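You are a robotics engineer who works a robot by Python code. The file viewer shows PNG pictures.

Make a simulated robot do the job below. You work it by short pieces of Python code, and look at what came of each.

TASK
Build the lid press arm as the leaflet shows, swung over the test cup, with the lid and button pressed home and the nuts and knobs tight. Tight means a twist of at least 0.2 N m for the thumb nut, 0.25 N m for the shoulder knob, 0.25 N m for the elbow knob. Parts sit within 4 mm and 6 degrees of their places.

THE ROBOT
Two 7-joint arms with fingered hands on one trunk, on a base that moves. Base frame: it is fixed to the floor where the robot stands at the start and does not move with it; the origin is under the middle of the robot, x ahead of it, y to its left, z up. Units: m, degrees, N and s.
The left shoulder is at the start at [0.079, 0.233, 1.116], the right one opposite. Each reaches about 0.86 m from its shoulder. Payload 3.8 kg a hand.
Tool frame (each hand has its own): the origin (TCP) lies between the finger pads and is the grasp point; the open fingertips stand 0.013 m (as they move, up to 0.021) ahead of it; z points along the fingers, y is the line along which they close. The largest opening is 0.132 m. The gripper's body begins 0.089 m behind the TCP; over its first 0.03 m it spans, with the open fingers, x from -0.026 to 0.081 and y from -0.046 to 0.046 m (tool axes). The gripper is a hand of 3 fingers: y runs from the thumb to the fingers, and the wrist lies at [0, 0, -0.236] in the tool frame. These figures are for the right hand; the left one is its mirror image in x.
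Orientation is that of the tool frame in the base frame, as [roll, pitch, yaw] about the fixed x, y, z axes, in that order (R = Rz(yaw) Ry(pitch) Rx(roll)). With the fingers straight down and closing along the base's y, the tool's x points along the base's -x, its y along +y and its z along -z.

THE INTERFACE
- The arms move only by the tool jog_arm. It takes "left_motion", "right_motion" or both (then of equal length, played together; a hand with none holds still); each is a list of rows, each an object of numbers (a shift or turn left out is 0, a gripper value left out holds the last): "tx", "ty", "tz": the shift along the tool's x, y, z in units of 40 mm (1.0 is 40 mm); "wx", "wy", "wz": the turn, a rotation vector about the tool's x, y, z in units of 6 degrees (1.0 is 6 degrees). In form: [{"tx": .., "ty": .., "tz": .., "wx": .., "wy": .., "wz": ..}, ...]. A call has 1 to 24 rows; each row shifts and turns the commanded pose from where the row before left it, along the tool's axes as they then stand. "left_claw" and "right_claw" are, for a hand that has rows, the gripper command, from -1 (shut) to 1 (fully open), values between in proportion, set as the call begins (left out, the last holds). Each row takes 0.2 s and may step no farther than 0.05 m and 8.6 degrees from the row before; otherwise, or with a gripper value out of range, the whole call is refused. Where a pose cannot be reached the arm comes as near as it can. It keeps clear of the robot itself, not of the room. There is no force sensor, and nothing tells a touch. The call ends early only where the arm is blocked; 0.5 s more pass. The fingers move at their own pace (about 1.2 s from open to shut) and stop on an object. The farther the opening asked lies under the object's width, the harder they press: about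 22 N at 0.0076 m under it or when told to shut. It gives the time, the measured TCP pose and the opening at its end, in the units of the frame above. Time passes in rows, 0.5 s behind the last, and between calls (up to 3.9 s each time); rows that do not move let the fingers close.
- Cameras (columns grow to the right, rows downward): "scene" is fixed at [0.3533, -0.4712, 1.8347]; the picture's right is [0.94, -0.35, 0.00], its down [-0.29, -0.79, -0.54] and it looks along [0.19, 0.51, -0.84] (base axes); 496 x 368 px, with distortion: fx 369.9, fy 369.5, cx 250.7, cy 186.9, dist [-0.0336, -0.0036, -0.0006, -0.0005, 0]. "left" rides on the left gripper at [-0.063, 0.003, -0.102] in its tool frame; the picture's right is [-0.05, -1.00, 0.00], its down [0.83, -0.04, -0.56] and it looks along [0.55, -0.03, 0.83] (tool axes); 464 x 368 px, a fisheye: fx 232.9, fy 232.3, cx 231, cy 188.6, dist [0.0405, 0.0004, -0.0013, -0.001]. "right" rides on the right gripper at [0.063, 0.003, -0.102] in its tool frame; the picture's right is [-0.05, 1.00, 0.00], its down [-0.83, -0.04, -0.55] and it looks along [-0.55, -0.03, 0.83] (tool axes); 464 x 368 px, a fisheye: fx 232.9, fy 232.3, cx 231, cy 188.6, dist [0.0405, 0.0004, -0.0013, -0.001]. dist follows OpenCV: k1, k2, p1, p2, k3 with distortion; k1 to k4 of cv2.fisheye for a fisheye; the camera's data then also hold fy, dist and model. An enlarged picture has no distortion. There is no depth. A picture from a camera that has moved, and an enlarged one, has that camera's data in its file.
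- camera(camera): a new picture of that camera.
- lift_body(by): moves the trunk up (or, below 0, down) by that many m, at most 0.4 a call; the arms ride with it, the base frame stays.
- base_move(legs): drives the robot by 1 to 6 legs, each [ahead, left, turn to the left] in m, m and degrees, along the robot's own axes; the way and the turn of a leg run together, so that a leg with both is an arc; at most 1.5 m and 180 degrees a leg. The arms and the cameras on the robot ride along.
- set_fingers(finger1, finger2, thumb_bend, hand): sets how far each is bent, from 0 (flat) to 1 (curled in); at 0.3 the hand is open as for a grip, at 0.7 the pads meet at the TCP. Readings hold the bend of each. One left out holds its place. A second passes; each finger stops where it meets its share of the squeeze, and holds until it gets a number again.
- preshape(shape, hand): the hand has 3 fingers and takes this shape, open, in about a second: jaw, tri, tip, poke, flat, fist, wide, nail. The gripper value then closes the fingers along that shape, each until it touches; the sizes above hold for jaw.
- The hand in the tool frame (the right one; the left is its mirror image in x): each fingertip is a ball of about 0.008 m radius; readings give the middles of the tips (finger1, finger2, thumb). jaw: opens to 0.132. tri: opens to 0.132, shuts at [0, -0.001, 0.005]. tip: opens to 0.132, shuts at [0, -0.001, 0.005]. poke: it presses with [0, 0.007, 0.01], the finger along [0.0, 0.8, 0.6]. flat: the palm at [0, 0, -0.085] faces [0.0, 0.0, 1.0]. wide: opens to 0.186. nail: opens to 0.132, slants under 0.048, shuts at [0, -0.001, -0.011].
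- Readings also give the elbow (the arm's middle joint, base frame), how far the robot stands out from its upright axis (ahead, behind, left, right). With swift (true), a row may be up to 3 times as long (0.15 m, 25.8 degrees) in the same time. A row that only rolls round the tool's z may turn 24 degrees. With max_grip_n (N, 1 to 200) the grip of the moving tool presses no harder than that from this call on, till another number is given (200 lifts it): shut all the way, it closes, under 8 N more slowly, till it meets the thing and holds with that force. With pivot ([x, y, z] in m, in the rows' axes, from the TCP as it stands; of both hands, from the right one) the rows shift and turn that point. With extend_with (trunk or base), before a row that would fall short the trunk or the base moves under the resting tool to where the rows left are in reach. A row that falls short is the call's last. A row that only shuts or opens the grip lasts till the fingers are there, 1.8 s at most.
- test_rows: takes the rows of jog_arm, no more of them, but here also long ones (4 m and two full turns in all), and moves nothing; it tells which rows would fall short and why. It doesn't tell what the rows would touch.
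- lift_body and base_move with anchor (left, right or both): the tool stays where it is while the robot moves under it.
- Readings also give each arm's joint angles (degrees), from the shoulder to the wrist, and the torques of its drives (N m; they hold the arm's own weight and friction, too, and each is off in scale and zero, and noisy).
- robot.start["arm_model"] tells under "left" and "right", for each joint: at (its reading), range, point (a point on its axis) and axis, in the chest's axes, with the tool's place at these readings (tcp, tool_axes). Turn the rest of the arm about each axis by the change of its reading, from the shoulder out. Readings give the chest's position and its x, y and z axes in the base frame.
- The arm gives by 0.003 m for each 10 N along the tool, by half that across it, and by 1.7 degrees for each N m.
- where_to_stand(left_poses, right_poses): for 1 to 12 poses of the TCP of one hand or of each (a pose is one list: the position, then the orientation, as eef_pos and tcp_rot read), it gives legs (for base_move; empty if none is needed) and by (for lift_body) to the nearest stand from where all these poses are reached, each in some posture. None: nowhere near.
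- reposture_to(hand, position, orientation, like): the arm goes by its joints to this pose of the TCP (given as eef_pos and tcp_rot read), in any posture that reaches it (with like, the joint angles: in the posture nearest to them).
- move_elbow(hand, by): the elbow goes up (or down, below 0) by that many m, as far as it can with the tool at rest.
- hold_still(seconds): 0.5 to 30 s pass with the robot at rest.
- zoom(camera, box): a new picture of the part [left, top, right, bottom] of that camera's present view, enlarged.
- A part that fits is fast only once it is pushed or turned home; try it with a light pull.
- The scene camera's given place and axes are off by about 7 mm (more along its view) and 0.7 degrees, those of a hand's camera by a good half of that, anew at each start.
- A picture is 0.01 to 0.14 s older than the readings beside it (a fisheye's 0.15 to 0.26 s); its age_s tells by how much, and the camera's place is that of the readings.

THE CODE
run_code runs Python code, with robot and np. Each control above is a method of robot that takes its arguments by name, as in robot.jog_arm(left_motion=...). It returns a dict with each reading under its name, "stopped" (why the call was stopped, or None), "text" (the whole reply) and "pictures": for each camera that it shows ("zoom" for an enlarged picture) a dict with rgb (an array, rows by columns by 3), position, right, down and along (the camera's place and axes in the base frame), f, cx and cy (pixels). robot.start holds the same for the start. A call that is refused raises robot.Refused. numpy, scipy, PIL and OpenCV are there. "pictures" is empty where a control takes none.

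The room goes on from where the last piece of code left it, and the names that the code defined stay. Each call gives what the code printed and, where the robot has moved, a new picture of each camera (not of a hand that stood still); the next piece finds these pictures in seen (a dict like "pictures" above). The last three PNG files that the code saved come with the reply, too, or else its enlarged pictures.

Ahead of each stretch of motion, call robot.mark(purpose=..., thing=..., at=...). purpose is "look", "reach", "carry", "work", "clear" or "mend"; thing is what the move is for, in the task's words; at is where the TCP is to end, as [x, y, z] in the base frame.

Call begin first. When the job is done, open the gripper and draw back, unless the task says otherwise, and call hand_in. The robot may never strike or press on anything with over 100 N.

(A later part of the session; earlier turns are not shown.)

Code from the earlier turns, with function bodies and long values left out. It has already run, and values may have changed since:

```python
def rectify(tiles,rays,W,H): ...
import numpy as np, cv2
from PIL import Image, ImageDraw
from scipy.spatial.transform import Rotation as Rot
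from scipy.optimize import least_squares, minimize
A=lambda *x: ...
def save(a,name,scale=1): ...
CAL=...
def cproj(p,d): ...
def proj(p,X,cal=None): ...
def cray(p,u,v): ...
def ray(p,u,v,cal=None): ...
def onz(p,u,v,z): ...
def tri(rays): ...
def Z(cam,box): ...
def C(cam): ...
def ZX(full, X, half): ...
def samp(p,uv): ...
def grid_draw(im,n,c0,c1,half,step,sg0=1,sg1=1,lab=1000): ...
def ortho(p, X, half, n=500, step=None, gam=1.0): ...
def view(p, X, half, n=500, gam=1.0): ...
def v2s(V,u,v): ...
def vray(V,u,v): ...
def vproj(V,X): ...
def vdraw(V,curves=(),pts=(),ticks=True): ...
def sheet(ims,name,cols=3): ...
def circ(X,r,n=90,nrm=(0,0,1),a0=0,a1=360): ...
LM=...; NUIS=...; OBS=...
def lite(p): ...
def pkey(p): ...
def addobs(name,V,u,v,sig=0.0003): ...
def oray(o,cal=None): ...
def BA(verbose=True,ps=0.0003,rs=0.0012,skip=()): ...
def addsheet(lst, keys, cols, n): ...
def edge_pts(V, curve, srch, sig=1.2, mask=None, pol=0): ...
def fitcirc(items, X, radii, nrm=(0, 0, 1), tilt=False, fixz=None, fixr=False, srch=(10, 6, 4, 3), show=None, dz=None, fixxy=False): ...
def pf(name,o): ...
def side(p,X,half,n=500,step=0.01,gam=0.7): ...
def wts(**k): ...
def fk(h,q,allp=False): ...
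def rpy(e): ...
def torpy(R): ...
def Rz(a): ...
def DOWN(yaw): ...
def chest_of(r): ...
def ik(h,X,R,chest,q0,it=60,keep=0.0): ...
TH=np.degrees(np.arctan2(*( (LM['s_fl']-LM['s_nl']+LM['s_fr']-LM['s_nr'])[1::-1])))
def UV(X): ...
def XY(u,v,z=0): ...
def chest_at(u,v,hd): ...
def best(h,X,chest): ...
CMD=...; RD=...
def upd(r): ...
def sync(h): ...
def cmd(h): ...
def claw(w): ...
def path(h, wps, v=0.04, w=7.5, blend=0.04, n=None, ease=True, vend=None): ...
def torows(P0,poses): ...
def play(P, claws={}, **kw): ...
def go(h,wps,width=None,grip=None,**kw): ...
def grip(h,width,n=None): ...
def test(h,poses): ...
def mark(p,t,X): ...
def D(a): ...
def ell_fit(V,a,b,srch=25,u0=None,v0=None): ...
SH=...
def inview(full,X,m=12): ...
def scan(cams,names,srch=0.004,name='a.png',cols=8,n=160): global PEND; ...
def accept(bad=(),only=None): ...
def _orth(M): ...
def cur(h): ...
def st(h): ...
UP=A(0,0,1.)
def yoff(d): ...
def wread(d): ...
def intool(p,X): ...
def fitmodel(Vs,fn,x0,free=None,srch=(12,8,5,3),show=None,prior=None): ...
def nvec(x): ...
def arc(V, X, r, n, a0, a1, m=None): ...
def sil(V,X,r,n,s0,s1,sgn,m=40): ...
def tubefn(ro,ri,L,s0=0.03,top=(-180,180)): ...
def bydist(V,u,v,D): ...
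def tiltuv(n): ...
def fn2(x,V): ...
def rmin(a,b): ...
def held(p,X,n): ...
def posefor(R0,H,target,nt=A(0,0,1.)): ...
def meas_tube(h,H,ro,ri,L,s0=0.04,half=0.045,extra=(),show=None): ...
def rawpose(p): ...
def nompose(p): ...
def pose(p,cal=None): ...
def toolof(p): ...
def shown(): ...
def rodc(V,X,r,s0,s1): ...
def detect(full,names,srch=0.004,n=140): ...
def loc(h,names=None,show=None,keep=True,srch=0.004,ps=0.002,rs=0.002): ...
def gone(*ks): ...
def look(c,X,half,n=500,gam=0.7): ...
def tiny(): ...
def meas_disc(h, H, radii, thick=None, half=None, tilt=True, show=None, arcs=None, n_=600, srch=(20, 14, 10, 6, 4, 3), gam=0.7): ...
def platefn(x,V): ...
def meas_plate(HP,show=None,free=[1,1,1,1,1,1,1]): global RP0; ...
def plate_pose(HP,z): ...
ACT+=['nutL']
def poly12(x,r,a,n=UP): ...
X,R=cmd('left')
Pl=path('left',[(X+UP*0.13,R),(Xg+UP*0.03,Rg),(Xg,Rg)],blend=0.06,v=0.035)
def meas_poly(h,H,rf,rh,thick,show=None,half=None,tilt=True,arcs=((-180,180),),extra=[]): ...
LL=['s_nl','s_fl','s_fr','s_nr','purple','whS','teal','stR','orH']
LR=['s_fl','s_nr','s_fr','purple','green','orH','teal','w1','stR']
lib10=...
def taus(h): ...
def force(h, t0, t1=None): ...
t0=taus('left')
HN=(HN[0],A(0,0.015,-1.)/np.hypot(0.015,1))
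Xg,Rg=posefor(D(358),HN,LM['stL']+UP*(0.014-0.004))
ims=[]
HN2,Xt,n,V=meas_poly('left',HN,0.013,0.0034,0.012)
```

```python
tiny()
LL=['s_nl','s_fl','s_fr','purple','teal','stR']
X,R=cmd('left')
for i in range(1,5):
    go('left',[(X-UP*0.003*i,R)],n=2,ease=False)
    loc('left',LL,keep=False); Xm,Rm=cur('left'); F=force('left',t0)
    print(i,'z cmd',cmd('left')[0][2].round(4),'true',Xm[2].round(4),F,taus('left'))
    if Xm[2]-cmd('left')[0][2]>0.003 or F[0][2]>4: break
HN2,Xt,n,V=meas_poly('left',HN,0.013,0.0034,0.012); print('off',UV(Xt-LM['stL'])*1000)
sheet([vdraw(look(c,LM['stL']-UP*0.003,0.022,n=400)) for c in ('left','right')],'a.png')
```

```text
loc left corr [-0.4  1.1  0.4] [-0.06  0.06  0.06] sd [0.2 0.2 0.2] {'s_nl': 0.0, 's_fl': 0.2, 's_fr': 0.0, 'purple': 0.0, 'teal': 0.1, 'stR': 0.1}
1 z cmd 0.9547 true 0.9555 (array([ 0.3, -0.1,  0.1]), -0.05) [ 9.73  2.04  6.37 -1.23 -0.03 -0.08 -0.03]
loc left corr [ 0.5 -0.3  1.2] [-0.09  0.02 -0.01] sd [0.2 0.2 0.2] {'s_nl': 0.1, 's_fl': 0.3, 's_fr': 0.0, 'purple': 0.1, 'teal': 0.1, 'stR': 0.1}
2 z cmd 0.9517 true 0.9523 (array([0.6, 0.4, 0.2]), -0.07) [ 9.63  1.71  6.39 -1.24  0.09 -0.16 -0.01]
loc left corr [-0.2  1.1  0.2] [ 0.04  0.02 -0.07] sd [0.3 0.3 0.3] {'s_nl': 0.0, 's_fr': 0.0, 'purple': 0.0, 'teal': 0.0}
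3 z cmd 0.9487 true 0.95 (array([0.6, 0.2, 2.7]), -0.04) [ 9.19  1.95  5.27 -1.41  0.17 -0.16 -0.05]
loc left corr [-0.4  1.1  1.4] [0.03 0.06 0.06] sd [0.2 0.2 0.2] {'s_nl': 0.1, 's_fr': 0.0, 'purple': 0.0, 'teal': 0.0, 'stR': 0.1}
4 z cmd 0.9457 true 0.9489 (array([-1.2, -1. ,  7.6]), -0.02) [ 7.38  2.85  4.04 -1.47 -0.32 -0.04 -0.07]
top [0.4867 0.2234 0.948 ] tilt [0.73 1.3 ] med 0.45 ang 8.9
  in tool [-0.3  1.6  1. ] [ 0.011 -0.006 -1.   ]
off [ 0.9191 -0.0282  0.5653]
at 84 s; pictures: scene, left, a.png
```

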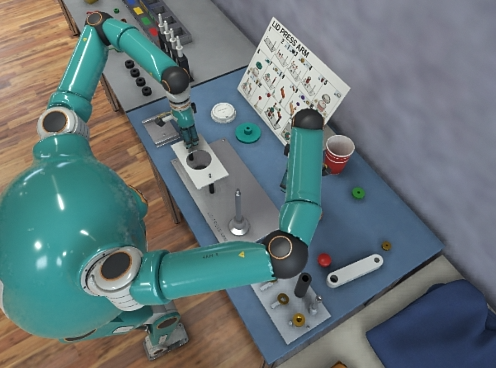

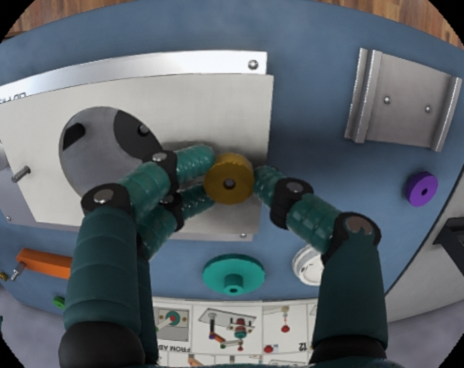

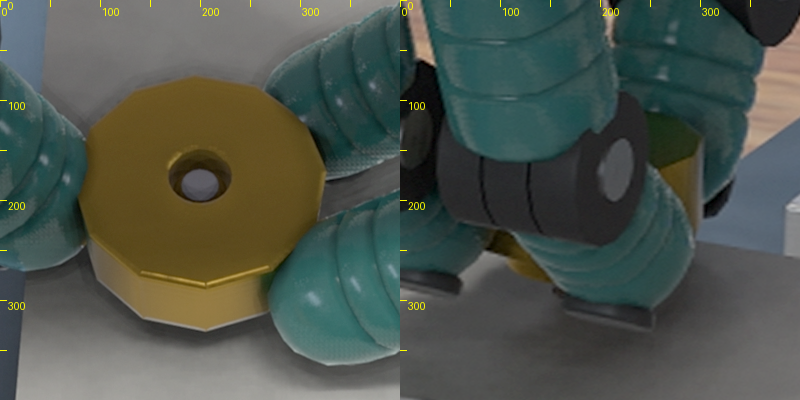

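```python
lib10+=r'''
def yawof(R): return float(np.degrees(np.arctan2(*UV(R[:,0])[1::-1])))
def turn_poses(h,piv,ang,dz=0.0,step=15,level=True):
    # clockwise from above by ang degrees about the vertical through the tool point piv
    X,R=cmd(h); Pw=X+R@piv; n=max(1,int(np.ceil(abs(ang)/step))); out=[]
    Rl=rmin(R[:,2],-UP)@R if level else R
    for i in range(1,n+1):
        Ri=Rz(-ang*i/n)@Rl; out.append((Pw+UP*dz*i/n-Ri@piv,Ri))
    return out
'''
open('lib10.py','w').write(lib10); exec(lib10)
piv=A(-0.0012,0.002,0.007)
X,R=cmd('left'); print(torpy(Rz(-TH)@R))
mark('work','thumb nut',X)
P=turn_poses('left',piv,8,dz=0.0012); play({'left':P})
P=turn_poses('left',piv,112,dz=-0.0005,step=16)
try: play({'left':P})
except robot.Refused as e: print('refused',e)
LL=['s_nl','s_fl','s_fr','s_nr','purple','teal','stR','orH','whS','green','t1','w1']
loc('left',LL,keep=False); st('left'); print(force('left',t0))
HN2,Xt,n,V=meas_poly('left',HN,0.013,0.0034,0.012); print('off',UV(Xt-LM['stL'])*1000)
sheet([vdraw(look(c,LM['stL']-UP*0.003,0.022,n=400)) for c in ('left','right')],'a.png')
```

```text
[179.1406   0.      -2.    ]
loc left corr [ 3.  -0.7  1.1] [-0.06  0.1   0.15] sd [0.5 0.5 0.3] {'teal': 0.1, 'stR': 0.1}
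left t 86.4 uvz [0.4905 0.2202 0.9493] rpy [-180.     0.1 -121.9] | meas-cmd mm [ 3.5 -1.2  2.9] deg [ 0.05 -0.03  0.13] | w 0.0197
   q [114.2, 75.7, -74.0, 128.3, -75.2, 87.7, 46.3] tau [8.64, 2.77, 5.88, -0.98, -0.15, -0.64, -0.09] elbow [0.398 0.508 1.191] tips [[-11.8, 16.8, 4.6], [12.7, 15.4, 4.5], [0.6, -18.4, 3.9]]
(array([-0.7,  1.6,  3.6]), 0.01)
top [0.4901 0.2226 0.9499] tilt [ 1.12 -4.35] med 0.61 ang 28.8
  in tool [-1.8  1.6 -0.6] [ 0.053 -0.057 -0.997]
off [ 4.292  -0.9012  2.5276]
at 86 s; pictures: scene, left, a.png
```

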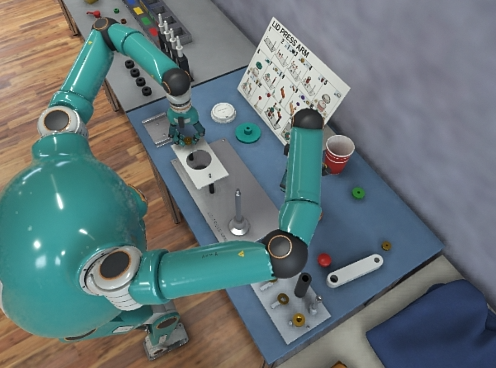

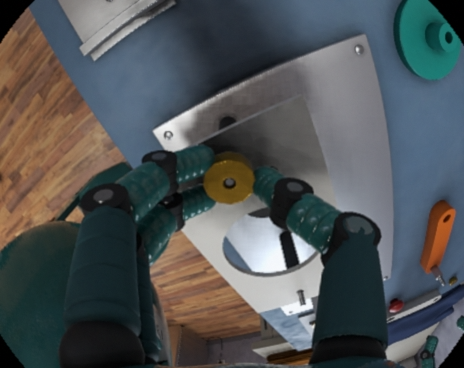

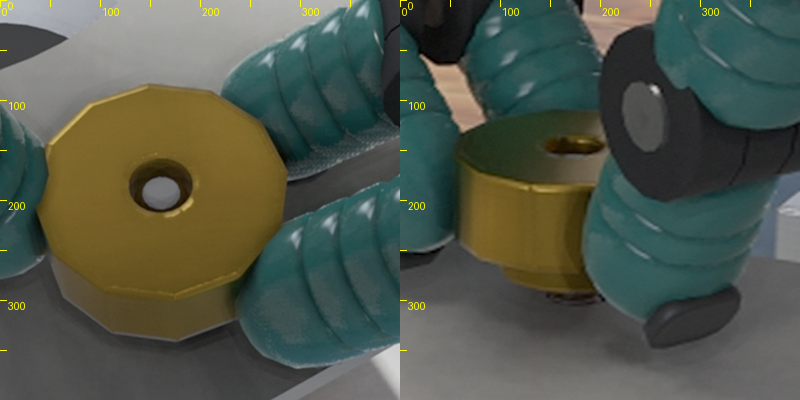

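```python
NUIS.pop(pkey(C('left')),None)
loc('left',LL,keep=False,srch=0.006,show='b.png'); st('left')
loc('right',LR,keep=False)
p=C('right'); X=LM['stL']-UP*0.008
save(side(ZX(p,X,0.03),X,0.02,n=600,step=0.002),'a.png')
```

```text
loc left corr [-0.5  4.4 -3. ] [ 0.11 -0.   -0.01] sd [0.6 0.4 0.7] {'s_fl': 0.0, 's_nr': 0.0}
left t 86.4 uvz [0.4871 0.2257 0.945 ] rpy [ 180.     0.3 -122. ] | meas-cmd mm [-0.   4.3 -1.4] deg [ 0.22 -0.14 -0.02] | w 0.0197
   q [114.2, 75.7, -74.0, 128.3, -75.2, 87.7, 46.3] tau [8.64, 2.77, 5.88, -0.98, -0.15, -0.64, -0.09] elbow [0.398 0.508 1.191] tips [[-11.8, 16.8, 4.6], [12.7, 15.4, 4.5], [0.6, -18.4, 3.9]]
loc right corr [ 3.6 -1.1 -1. ] [-0.02  0.1  -0.05] sd [0.3 0.2 0.2] {'s_fl': 0.1, 's_nr': 0.1, 's_fr': 0.1, 'purple': 0.0, 'green': 0.1, 'orH': 0.1, 'teal': 0.1, 'w1': 0.0, 'stR': 0.1}
at 86 s; pictures: b.png, a.png
```

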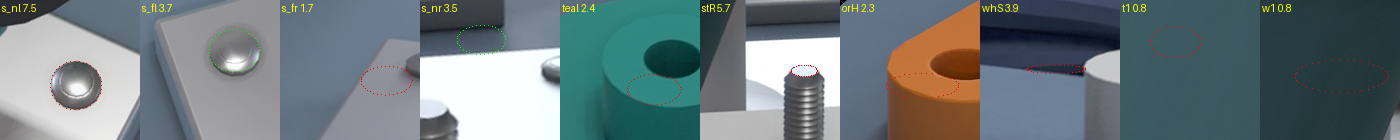

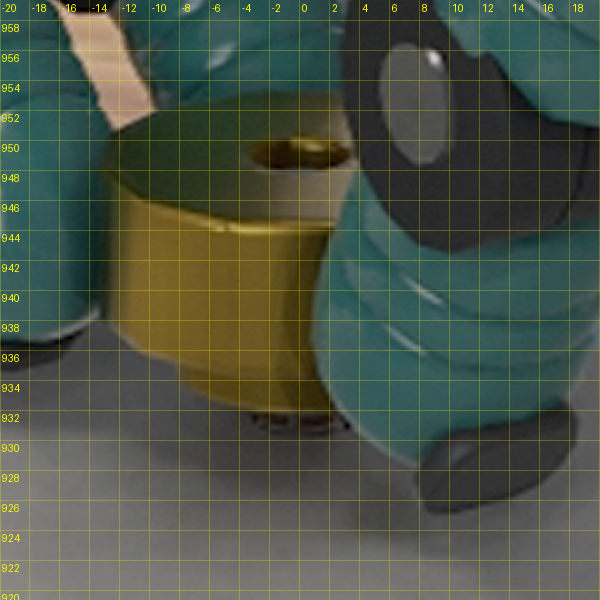

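```python
lib11=r'''
def detect(full,names,srch=0.004,n=140,perm=0.0):
    out=[]
    for k in names:
        X=LM[k]
        if not inview(full,X,8): continue
        o,_=pose(full); Dd=np.linalg.norm(X-o); se=abs(X[2]-o[2])/Dd
        if se<0.2 or X[2]>o[2]: continue
        sr=srch+perm*Dd; r,hh=SH[k]; half=r+sr+0.002; sc=min(14000,max(9000,70/half)); nn=int(2*half*sc); sc=nn/2/half
        p=ZX(full,X,max(half*1.5,Dd*0.06)); V=view(p,X,half,n=nn,gam=0.7)
        a,b=r*sc,np.sqrt((r*se)**2+hh*hh*(1-se*se))*sc
        x,s=ell_fit(V,a,b,int(sr*sc))
        d=V['Rv']@A((x[0]-V['cv'])/V['fv'],(x[1]-V['cv'])/V['fv'],1)
        out.append(dict(k=k,V=V,x=x,s=s,d=d/np.linalg.norm(d),ok=abs(x[2]-a)/sc<0.0005 and abs(x[3]-b)/sc<0.0005))
    return out
def loc(h,names=None,show=None,keep=False,srch=0.004,perm=0.012,ps=0.002,rs=0.004,quiet=False):
    full=C(h); key=pkey(full); NUIS.pop(key,None); det=detect(full,names or ACT,srch,perm=perm)
    o0,R0=rawpose(full); cal=CAL[h]; Rc=Rot.from_rotvec(cal[3:]).as_matrix(); pr=A(ps,ps,ps,rs/2,rs/2,rs*2)
    good=[d for d in det if d['ok'] and d['s']>2.0]
    def rr(nu,ds):
        R=Rot.from_rotvec(nu[3:]).as_matrix()@R0; o=o0+nu[:3]+R@cal[:3]; R=R@Rc
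        return A([np.cross((LM[d['k']]-o)@R,d['d']) for d in ds])
    def solve(ds): return least_squares(lambda nu:np.r_[rr(nu,ds).ravel()/0.0002,nu/pr],np.zeros(6),x_scale=0.001)
    inl=[]
    if len(good)>=2:
        best=None; import itertools
        combs=list(itertools.combinations(range(len(good)),3 if len(good)>3 else len(good)))
        if len(combs)>60: combs=[combs[i] for i in np.random.default_rng(0).choice(len(combs),60,replace=False)]
        if len(good)<=4: combs+=list(itertools.combinations(range(len(good)),2))
        for cb in combs:
            s=solve([good[i] for i in cb]); e=np.linalg.norm(rr(s.x,good),axis=1)
            sc=(np.minimum(e/0.0007,1)**2).sum()+0.05*((s.x/pr)**2).sum()
            if best is None or sc<best[0]: best=(sc,e)
        inl=[d for d,e in zip(good,best[1]) if e<0.0008]
    if len(inl)>=2:
        for it in range(2):
            s=solve(inl); e=np.linalg.norm(rr(s.x,good),axis=1); inl=[d for d,x in zip(good,e) if x<0.0006] or inl
        s=solve(inl); NUIS[key]=s.x; e=np.linalg.norm(rr(s.x,inl),axis=1)
        sd=np.sqrt(np.diag(np.linalg.inv(s.jac.T@s.jac)))
        if not quiet or len(inl)<3: print('loc',h,'corr',(UV(s.x[:3])*1000).round(1),np.degrees(UV(s.x[3:])).round(2),'sd',(sd[:3]*1000).round(1),' '.join('%s:%.1f'%(d['k'],x*1000) for d,x in zip(inl,e)),'FEW' if len(inl)<3 else '')
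        if keep and len(inl)>=4:
            have={o['name'] for o in OBS if o['key']==key}
            for d in inl:
                if d['k'] not in have: addobs(d['k'],d['V'],d['x'][0],d['x'][1],0.0002)
    else: print('loc FAILED',h,[(d['k'],round(d['s'],1),d['ok']) for d in det])
    if show:
        ims=[]
        for d in det:
            x=d['x']; I=Image.fromarray(d['V']['rgb']); Dr=ImageDraw.Draw(I)
            for t in np.linspace(0,6.283,60): Dr.point((round(x[0]+x[2]*np.cos(t)),round(x[1]+x[3]*np.sin(t))),fill=(0,255,0) if any(d is i for i in inl) else (255,0,0))
            I=I.resize((140,140)); ImageDraw.Draw(I).text((2,2),'%s %.1f'%(d['k'],d['s']),fill=(255,255,0)); ims.append(np.array(I))
        sheet(ims,show,10)
    return len(inl)
def allow(): print([l for l in RD['text'].split('\n') if 'allow' in l])
def gauge(c,X,half=0.02,n=500,step=0.002):
    return side(ZX(C(c),X,half*1.4),X,half,n=n,step=step)
'''
open('lib11.py','w').write(lib11); exec(lib11)
loc('left',LL,srch=0.005,perm=0.02); st('left')
for a in (105,105):
    play({'left':turn_poses('left',piv,a,dz=-0.0003,step=18)}); print(taus('left'),force('left',t0),RD['left_joint angles'][6])
loc('right',LR); loc('left',LL,perm=0.02); st('left')
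sheet([gauge('right',LM['stL']-UP*0.008),vdraw(look('left',LM['stL'],0.022))],'a.png')
```

```text
loc left corr [-3.2  1.1  0.5] [0.04 0.06 2.31] sd [0.2 0.2 0.2] s_nl:0.1 s_fl:0.1 s_fr:0.1 s_nr:0.1 teal:0.1 stR:0.0 orH:0.0 
left t 86.4 uvz [0.4865 0.221  0.9486] rpy [ 180.     0.2 -119.7] | meas-cmd mm [-0.6 -0.3  2.1] deg [ 0.16 -0.07  2.29] | w 0.0197
   q [114.2, 75.7, -74.0, 128.3, -75.2, 87.7, 46.3] tau [8.64, 2.77, 5.88, -0.98, -0.15, -0.64, -0.09] elbow [0.398 0.508 1.191] tips [[-11.8, 16.8, 4.6], [12.7, 15.4, 4.5], [0.6, -18.4, 3.9]]
[ 8.5   2.48  5.25 -0.72 -0.08 -0.2   0.01] (array([0.1, 0.2, 4.3]), -0.08) -57.8
[ 9.39  3.82  4.35 -0.78  0.25 -0.05 -0.13] (array([ 1.3, -0.7,  4. ]), 0.04) -163.1
loc right corr [ 3.5 -1.4 -1.2] [-0.06  0.06  0.02] sd [0.3 0.2 0.2] s_fl:0.1 s_nr:0.1 s_fr:0.1 purple:0.1 green:0.1 orH:0.1 teal:0.1 w1:0.1 stR:0.2 
loc FAILED left [('s_nl', np.float64(5.3), np.True_), ('s_fl', np.float64(2.8), np.False_), ('purple', np.float64(0.9), np.True_), ('teal', np.float64(1.8), np.True_)]
left t 89.6 uvz [0.487  0.225  0.9487] rpy [179.9   0.2  27.7] | meas-cmd mm [ 0.8 -0.7  2.8] deg [-0.2   0.11 -0.26] | w 0.0198
   q [103.0, 74.0, -60.8, 128.2, -77.5, 94.1, -163.1] tau [9.39, 3.82, 4.35, -0.78, 0.25, -0.05, -0.13] elbow [0.401 0.511 1.155] tips [[-11.8, 16.8, 4.6], [12.7, 15.4, 4.5], [0.6, -18.4, 3.9]]
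at 90 s; pictures: scene, left, a.png
```

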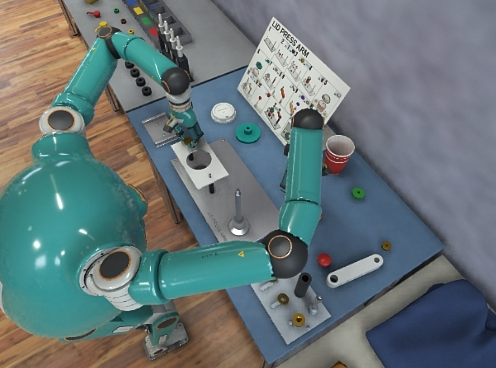

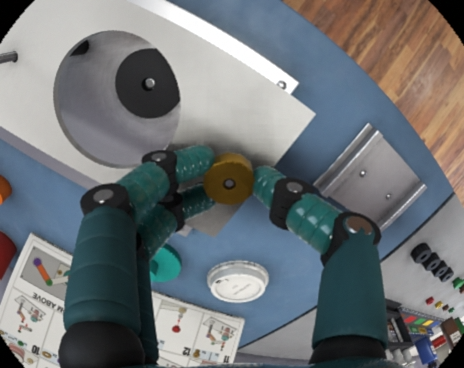

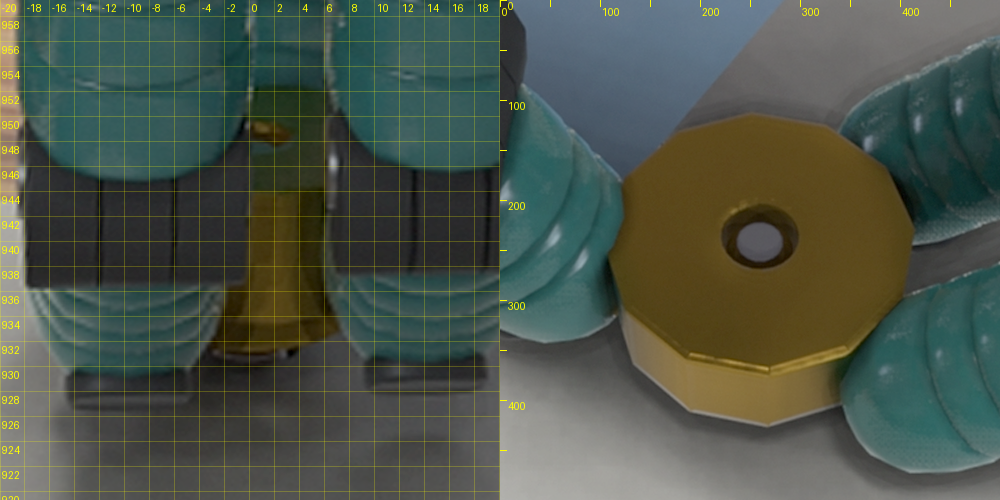

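```python
lib11+=r'''
def rewind(h,piv,ang,wopen,dz=0.0):
    play({h:turn_poses(h,piv,0,dz=dz)},{h:claw(wopen)})
    play({h:turn_poses(h,piv,-ang,step=23.5)})
def stroke(h,piv,chunks,pitch,lim,step=20,sgn=None):
    tot=0
    for a in chunks:
        play({h:turn_poses(h,piv,a,dz=-pitch*a/360,step=step)}); tot+=a
        t=taus(h); print('  turned',tot,'j7',RD[h+'_joint angles'][6],'tau',t,'w',RD[h+'_width'])
        if abs(t[6])>lim: return tot,True
    return tot,False
'''
open('lib11.py','w').write(lib11); exec(lib11)
mark('work','thumb nut',cmd('left')[0])
rewind('left',piv,330,0.036,dz=0.0015)
loc('left',LL); st('left'); t0=taus('left')
print(intool(C('left'),LM['stL']))
sheet([gauge('right',LM['stL']-UP*0.008),vdraw(look('left',LM['stL'],0.03))],'a.png')
```

```text
loc left corr [ 1.2  1.2 -0.5] [-0.02 -0.02 -1.3 ] sd [0.4 0.4 0.5] s_nl:0.1 purple:0.1 teal:0.0 
left t 93.8 uvz [0.4876 0.2245 0.9464] rpy [179.9  -0.2  -3.3] | meas-cmd mm [ 0.4 -0.9 -1. ] deg [-0.11 -0.19 -1.26] | w 0.0367
   q [121.7, 77.6, -83.0, 128.6, -73.7, 83.1, 164.4] tau [10.35, 2.76, 6.43, -1.24, 0.07, 0.03, -0.05] elbow [0.393 0.505 1.21 ] tips [[-12.0, 25.7, 5.1], [12.0, 26.3, 5.5], [0.0, -26.2, 3.7]]
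[-1.7458  1.1299 -0.9825]
at 94 s; pictures: scene, left, a.png
```

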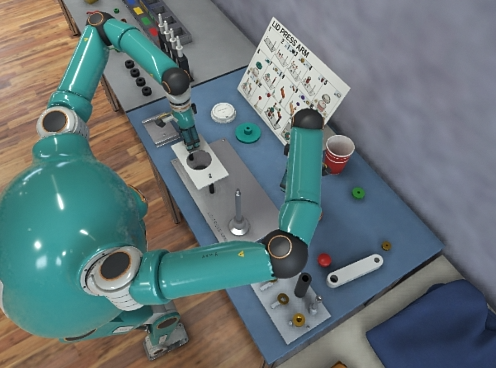

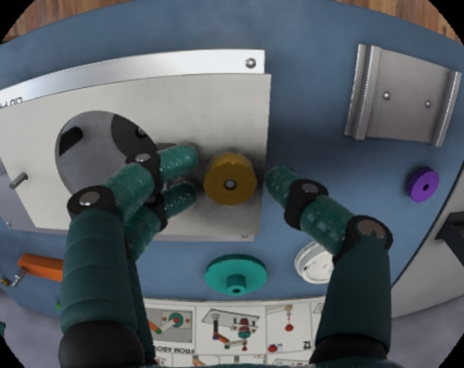

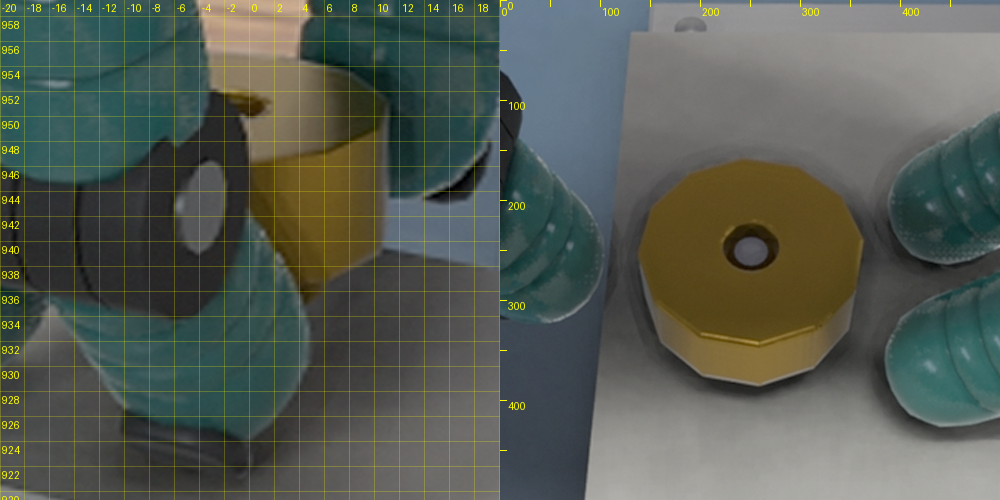

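```python
X,R=cmd('left'); CMD['left']=(X,R)
play({'left':[(X+UP*0.0008,R)]},{'left':-1},max_grip_n=14)
tot,tight=stroke('left',piv,(110,110,108),0.001,0.2)
loc('right',LR,quiet=True); a=gauge('right',LM['stL']-UP*0.008); st('left')
sheet([a,vdraw(look('left',LM['stL'],0.022))],'a.png')
```

```text
turned 110 j7 55.6 tau [10.69  3.44  7.42 -1.79 -0.71 -0.55 -0.12] w 0.0191
  turned 220 j7 -53.0 tau [ 9.97  3.23  7.16 -0.83  0.36 -0.62 -0.11] w 0.019
  turned 328 j7 -160.8 tau [ 9.23  2.98  6.01 -0.37  0.39 -0.34 -0.13] w 0.0197
left t 100.2 uvz [0.4861 0.2254 0.9453] rpy [179.8  -0.2  29.7] | meas-cmd mm [ 0.  -0.4 -2. ] deg [-0.12 -0.24 -0.25] | w 0.0197
   q [104.0, 74.3, -61.8, 128.5, -77.7, 93.6, -160.8] tau [9.23, 2.98, 6.01, -0.37, 0.39, -0.34, -0.13] elbow [0.403 0.514 1.158] tips [[-12.3, 17.2, 6.2], [12.1, 14.4, 4.7], [-0.3, -18.8, 2.5]]
at 100 s; pictures: scene, left, a.png
```

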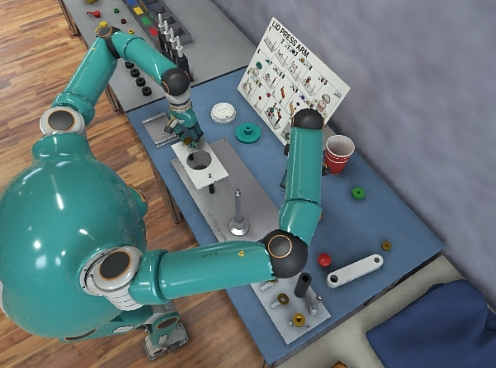

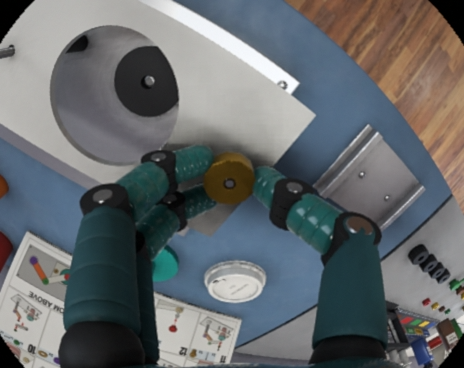

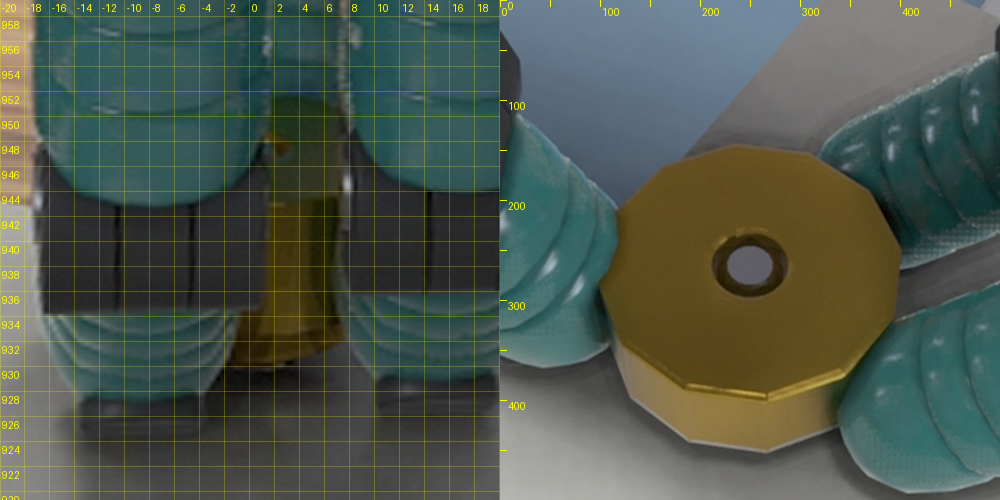

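```python
rewind('left',piv,328,0.036,dz=0.0008)
t0=taus('left'); print(t0)
X,R=cmd('left')
play({'left':[(X,R)]},{'left':-1},max_grip_n=14)
tot,tight=stroke('left',piv,(110,110,108),0.0006,0.22)
loc('right',LR,quiet=True); a=gauge('right',LM['stL']-UP*0.008); st('left')
sheet([a,vdraw(look('left',LM['stL'],0.022))],'a.png')
```

```text
[ 9.47  2.89  5.39 -0.9  -0.14  0.08  0.07]
  turned 110 j7 55.9 tau [10.51  3.92  7.49 -1.58 -0.94 -0.29 -0.13] w 0.02
  turned 220 j7 -53.1 tau [10.34  2.56  6.77 -1.18  0.07 -0.95 -0.09] w 0.0194
  turned 328 j7 -160.9 tau [ 9.74  3.64  6.67 -0.52  0.75  0.01 -0.13] w 0.0188
left t 111.2 uvz [0.4872 0.2257 0.9459] rpy [-179.9   -0.2   29.8] | meas-cmd mm [ 1.2 -0.  -1.6] deg [ 0.19 -0.16 -0.21] | w 0.0188
   q [103.5, 74.0, -61.6, 128.3, -77.8, 93.9, -160.9] tau [9.74, 3.64, 6.67, -0.52, 0.75, 0.01, -0.13] elbow [0.401 0.511 1.157] tips [[-12.8, 16.8, 4.7], [12.0, 14.0, 5.3], [-0.5, -17.6, 4.3]]
at 111 s; pictures: scene, a.png
```

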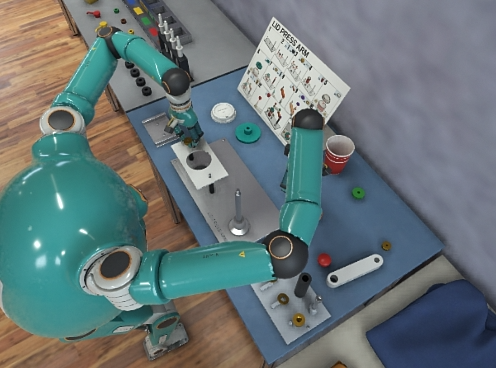

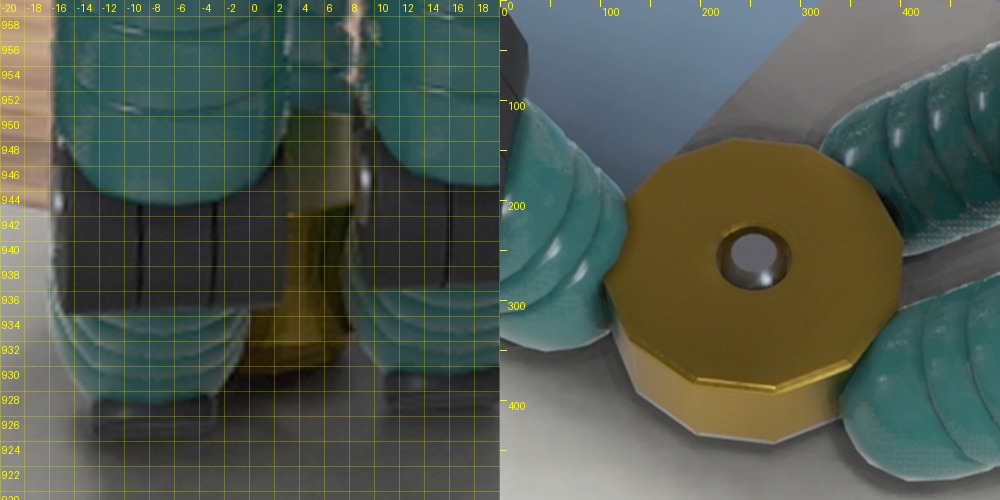

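```python
rewind('left',piv,328,0.036,dz=0.0006)
t0=taus('left'); print(t0)
piv=A(-0.0004,0.0013,0.007)
X,R=cmd('left')
play({'left':[(X,R)]},{'left':-1},max_grip_n=16)
tot,tight=stroke('left',piv,(110,72,72,74),0.0006,0.24)
loc('right',LR,quiet=True); a=gauge('right',LM['stL']-UP*0.008); st('left')
sheet([a,vdraw(look('left',LM['stL'],0.022))],'a.png')
```

```text
[10.35  2.26  6.41 -1.05  0.11 -0.05 -0.05]
  turned 110 j7 55.6 tau [ 9.96  5.21  6.5  -1.8  -0.91  0.37 -0.13] w 0.0174
  turned 182 j7 -15.6 tau [10.67  4.24  6.94 -1.82 -1.17 -0.09 -0.18] w 0.0181
  turned 254 j7 -87.3 tau [10.02  4.19  7.21 -1.46 -0.69 -0.36 -0.08] w 0.0181
  turned 328 j7 -161.0 tau [10.67  4.19  6.64 -0.95  0.14 -0.04 -0.05] w 0.0171
left t 122.7 uvz [0.4867 0.2256 0.9469] rpy [179.8   0.1  30. ] | meas-cmd mm [ 0.2  0.2 -0.7] deg [-0.27 -0.03  0.01] | w 0.0171
   q [103.8, 74.5, -61.2, 128.4, -77.2, 93.7, -161.0] tau [10.67, 4.19, 6.64, -0.95, 0.14, -0.04, -0.05] elbow [0.399 0.512 1.152] tips [[-11.9, 16.9, 6.1], [12.1, 15.0, 4.5], [0.0, -17.9, 4.1]]
at 123 s; pictures: scene, a.png
```

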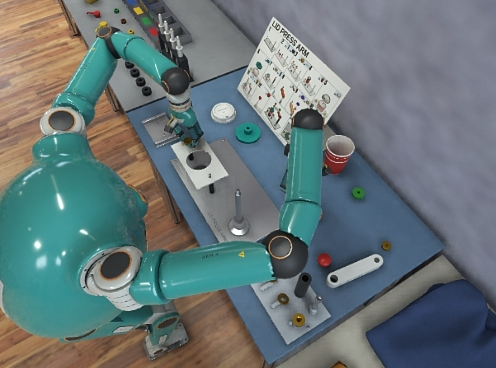

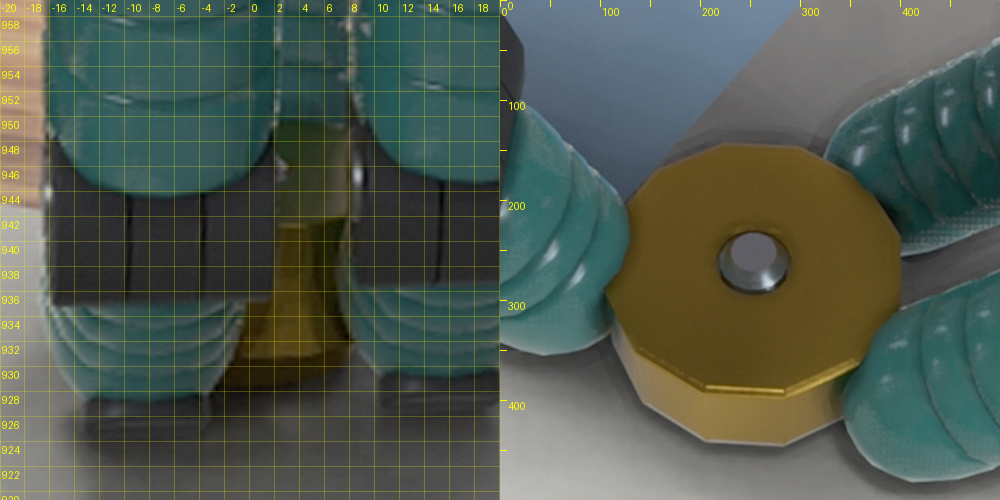

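```python
rewind('left',piv,328,0.036,dz=0.0004)
t0=taus('left'); print(t0)
piv=A(-0.0009,0.0015,0.007)
X,R=cmd('left')
play({'left':[(X,R)]},{'left':-1},max_grip_n=18)
tot,tight=stroke('left',piv,[40]*8,0.0006,0.25)
loc('right',LR,quiet=True); a=gauge('right',LM['stL']-UP*0.008); st('left')
sheet([a,vdraw(look('left',LM['stL'],0.022))],'a.png')
```

```text
[ 9.68  2.76  6.5  -1.03 -0.01 -0.02  0.03]
  turned 40 j7 124.6 tau [ 9.82  2.97  6.76 -1.57 -0.06  0.02 -0.12] w 0.017
  turned 80 j7 85.7 tau [10.34  2.07  6.33 -0.75  0.21 -0.15  0.  ] w 0.0171
  turned 120 j7 46.0 tau [ 9.83  4.12  6.98 -1.36 -0.64 -0.39 -0.03] w 0.017
  turned 160 j7 6.8 tau [10.56  3.74  6.9  -1.49 -0.7  -0.61 -0.17] w 0.0166
  turned 200 j7 -32.5 tau [10.37  3.26  7.62 -1.98 -0.82 -0.63 -0.45] w 0.0166
left t 132.7 uvz [0.4834 0.2222 0.9463] rpy [179.8  -0.1 158.2] | meas-cmd mm [-1.6 -0.6 -1.4] deg [ 0.25 -0.02  0.24] | w 0.0166
   q [111.6, 75.4, -69.9, 128.7, -75.5, 90.0, -32.5] tau [10.37, 3.26, 7.62, -1.98, -0.82, -0.63, -0.45] elbow [0.4   0.506 1.175] tips [[-11.4, 16.2, 6.2], [11.9, 15.3, 4.7], [-0.2, -18.2, 4.3]]
at 133 s; pictures: scene, left, a.png
```

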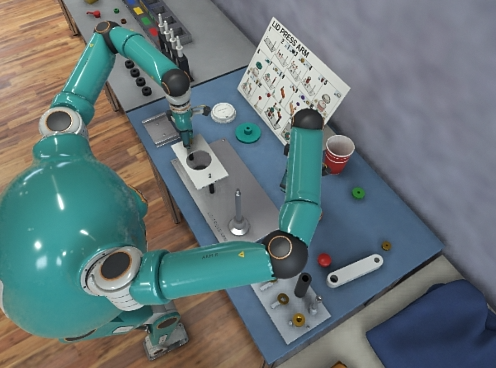

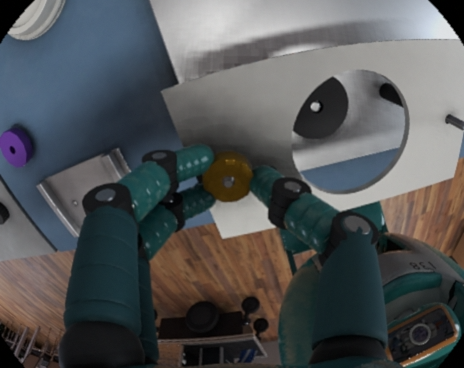

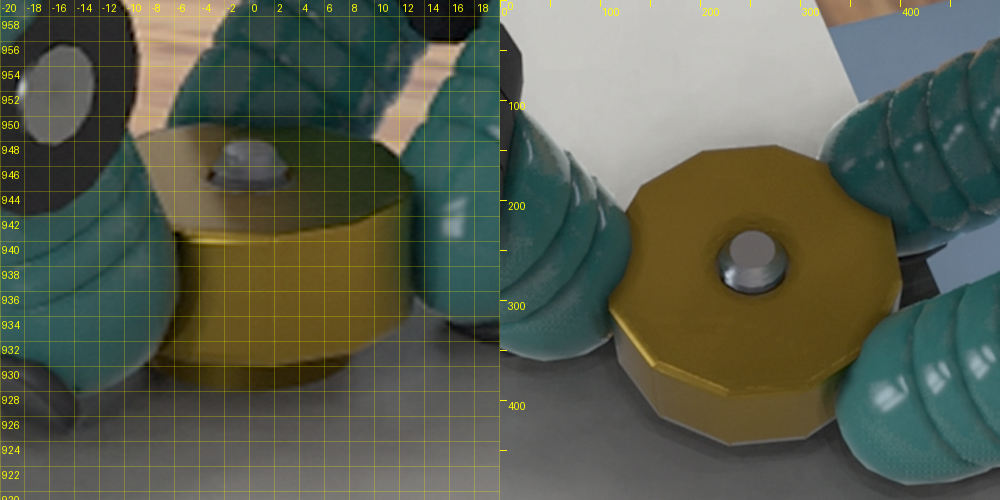

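```python
tiny()
_,_,_,_=meas_poly('left',(A(-0.001,0.002,0.001),A(0,0,-1.)),0.013,0.0034,0.012,tilt=False)
tot,tight=stroke('left',piv,[6],0.0,0.25)
_,_,_,_=meas_poly('left',(A(-0.001,0.002,0.001),A(0,0,-1.)),0.013,0.0034,0.012,tilt=False)
```

```text
top [0.4858 0.2237 0.9451] tilt [-0.02 -0.25] med 0.44 ang 27.0
  in tool [-1.8  2.2  1.2] [-0. -0. -1.]
  turned 6 j7 -38.6 tau [10.82  3.08  8.12 -1.65 -1.35 -1.04 -0.31] w 0.0167
top [0.4863 0.224  0.9461] tilt [-0.14 -0.09] med 0.54 ang 28.2
  in tool [-2.7  2.1  1.4] [ 0.  0. -1.]
at 133 s; pictures: scene, left
```

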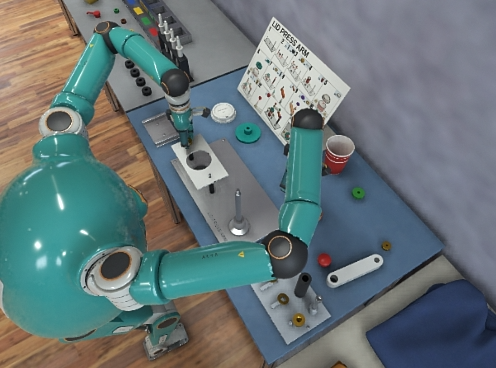

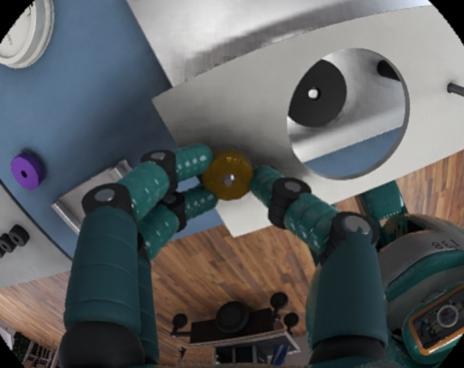

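```python
tiny()
play({'left':[cmd('left')]},{'left':-1},max_grip_n=30); print(taus('left'))
tot,tight=stroke('left',piv,[5],0.0,0.25)
_,_,_,_=meas_poly('left',(A(-0.002,0.002,0.001),A(0,0,-1.)),0.013,0.0034,0.012,tilt=False)
```

```text
[10.88  3.48  7.83 -2.3  -1.1  -1.02 -0.27]
  turned 5 j7 -43.6 tau [11.54  3.34  7.83 -1.51 -0.97 -0.92 -0.2 ] w 0.0163
top [0.4874 0.2238 0.9443] tilt [-0.26 -0.29] med 0.39 ang 28.4
  in tool [-3.6  1.8  1.2] [-0. -0. -1.]
at 134 s; pictures: scene, left
```

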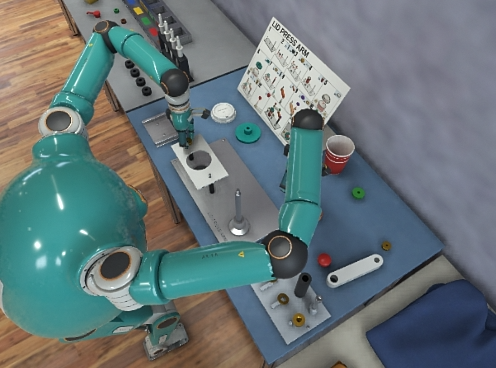

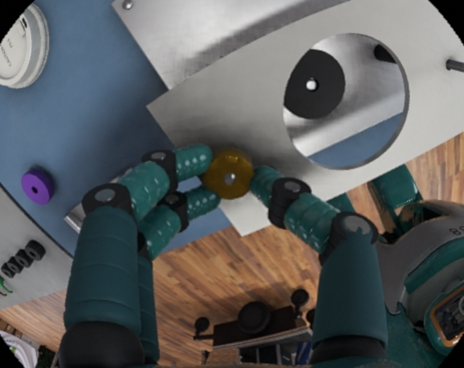

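```python
tiny()
rewind('left',piv,12,0.034); t0=taus('left'); print('idle',t0)
HN0=(A(-0.001,0.002,0.001),A(0,0,-1.))
meas_poly('left',HN0,0.013,0.0034,0.012,tilt=False)
play({'left':[cmd('left')]},{'left':-1},max_grip_n=30); print(taus('left'),RD['left_fingertips'])
for i in range(3):
    stroke('left',piv,[5],0.0,0.25)
    meas_poly('left',HN0,0.013,0.0034,0.012,tilt=False)
```

```text
idle [10.57  3.42  6.23 -1.4  -0.04 -0.11 -0.04]
top [0.487  0.2229 0.9462] tilt [0.   0.34] med 0.45 ang 2.9
  in tool [-0.9  2.   1.2] [-0. -0. -1.]
[10.1   4.34  6.36 -0.82 -0.24  0.23 -0.01] [[-0.0123, 0.0171, 0.0046], [0.0122, 0.0183, 0.0044], [-0.0001, -0.0169, 0.0042]]
  turned 5 j7 -36.7 tau [ 9.47  6.    6.07 -0.65 -0.11  0.52 -0.28] w 0.0188
top [0.4864 0.2231 0.9457] tilt [0.07 0.27] med 0.45 ang 27.7
  in tool [-0.2  3.1  0.7] [-0. -0. -1.]
  turned 5 j7 -41.5 tau [10.17  4.68  5.83 -0.98 -0.49  0.5  -0.14] w 0.0188
top [0.4866 0.2251 0.9457] tilt [-0.06  0.29] med 0.57 ang 26.1
  in tool [-0.8  3.   0.7] [-0. -0. -1.]
  turned 5 j7 -46.5 tau [10.4   5.07  7.09 -1.29 -0.7  -0.06 -0.21] w 0.0186
top [0.4834 0.2249 0.9419] tilt [ 0.04 -0.06] med 0.75 ang 25.9
  in tool [0.7 2.5 4.1] [-0. -0. -1.]
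at 139 s; pictures: scene
```

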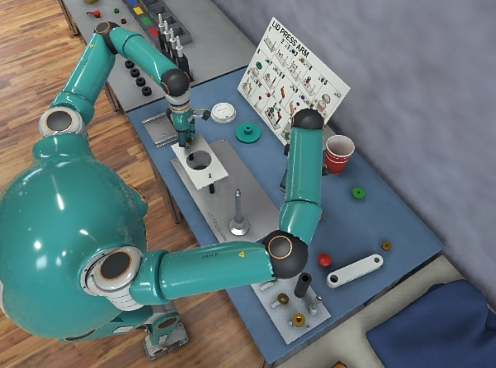

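```python
tiny()
for i in range(4):
    tot,tight=stroke('left',piv,[6],0.0,0.36)
    meas_poly('left',HN0,0.013,0.0034,0.012,tilt=False); print(RD['left_fingertips'])
    if tight: break
```

```text
turned 6 j7 -52.4 tau [10.77  3.97  7.59 -1.84 -0.99 -0.34 -0.29] w 0.0186
top [0.4859 0.224  0.9456] tilt [0.06 0.06] med 0.55 ang 22.7
  in tool [-2.1  2.7  1. ] [-0. -0. -1.]
[[-0.0125, 0.0166, 0.0046], [0.0113, 0.0146, 0.0038], [0.0002, -0.0167, 0.0046]]
  turned 6 j7 -58.7 tau [11.21  4.5   8.08 -1.43 -0.87 -0.54 -0.3 ] w 0.0185
top [0.486  0.2242 0.9453] tilt [-0.06  0.16] med 0.56 ang 18.2
  in tool [-2.1  2.8  1.1] [ 0.  0. -1.]
[[-0.0125, 0.0166, 0.0046], [0.0113, 0.0146, 0.0038], [0.0002, -0.0167, 0.0046]]
  turned 6 j7 -64.8 tau [11.24  4.85  8.03 -1.52 -0.99 -0.61 -0.26] w 0.0185
top [0.4855 0.2257 0.9421] tilt [ 0.39 -0.04] med 0.72 ang 25.6
  in tool [0.1 2.5 4.9] [-0. -0. -1.]
[[-0.0125, 0.0166, 0.0046], [0.0113, 0.0146, 0.0038], [0.0002, -0.0167, 0.0046]]
  turned 6 j7 -70.4 tau [10.86  4.29  7.98 -1.52 -0.97 -0.55 -0.38] w 0.0186
top [0.4844 0.2252 0.9409] tilt [0.05 0.07] med 0.88 ang 11.9
  in tool [-0.2  2.5  4.6] [-0. -0. -1.]
[[-0.0125, 0.0166, 0.0046], [0.0121, 0.0144, 0.004], [0.0002, -0.0167, 0.0046]]
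at 142 s; pictures: scene, left
```

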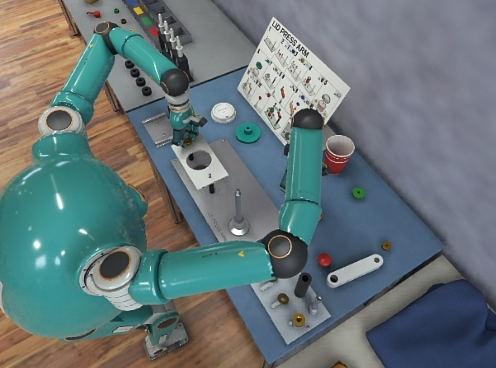

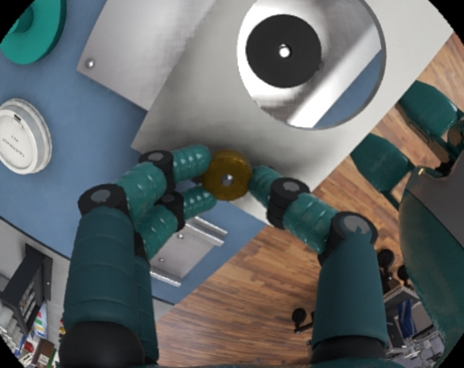

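```python
lib11+=r'''
def polyang(h,H,rf,show=None):
    p=C(h); T,R=toolof(p); X=T+R@H[0]; half=rf*1.7
    V=view(ZX(p,X,half*1.15),X,half,n=500,gam=0.7); n=-R[:,2]
    fn=lambda x,V:[poly12(x[:3],rf,np.degrees(x[3]),n)]
    rs=[fitmodel([V],fn,[*X,np.radians(a)],free=[1,1,0,1],srch=(16,10,6,4,3)) for a in (0,10,20)]
    x,m=min(rs,key=lambda r:r[1]); a=np.degrees(x[3]); yw=np.degrees(np.arctan2(R[1,0],R[0,0]))
    if show is not None: show.append(vdraw(V,fn(x,V)))
    print('   angle to hand %.1f, to table %.1f, med %.2f'%((a-yw)%30,a%30,m),(R.T@(x[:3]-T)*1000).round(1))
'''
open('lib11.py','w').write(lib11); exec(lib11)
HN0=(A(-0.0021,0.0028,0.0011),A(0,0,-1.)); ims=[]
polyang('left',HN0,0.013,ims)
for i in range(4):
    play({'left':turn_poses('left',piv,15,dz=0.0005*(i==0))}); t=taus('left'); print(RD['left_joint angles'][6],t,force('left',t0))
    polyang('left',HN0,0.013,ims)
    if t[6]<-0.5: break
sheet([cv2.resize(i,None,fx=.6,fy=.6) for i in ims],'a.png',5)
```

```text
angle to hand 0.1, to table 11.4, med 0.57 [-2.7  3.   1.1]
-85.2 [10.95  3.84  7.89 -1.4  -0.68 -0.82 -0.45] (array([-3. ,  1.5, -1.5]), 0.42)
   angle to hand 3.6, to table 29.9, med 0.43 [-3.1  3.   1.1]
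-100.4 [10.95  0.95  8.45 -1.36 -0.4  -1.66 -0.38] (array([-2.5,  5.8, -0.8]), 0.35)
   angle to hand 25.1, to table 6.6, med 0.69 [-2.9  2.2  1.1]
-115.5 [11.25 -0.14  9.05 -1.08  0.43 -1.79 -0.26] (array([ 0.6,  7.3, -3.6]), 0.22)
   angle to hand 3.9, to table 0.2, med 0.53 [-3.5  3.4  1.1]
-130.7 [11.71  0.88  9.57 -0.08  0.98 -1.95 -0.47] (array([ 2.8,  7.6, -6. ]), 0.43)
   angle to hand 19.6, to table 1.2, med 0.78 [-2.8  2.2  1.1]
at 145 s; pictures: scene, left, a.png
```

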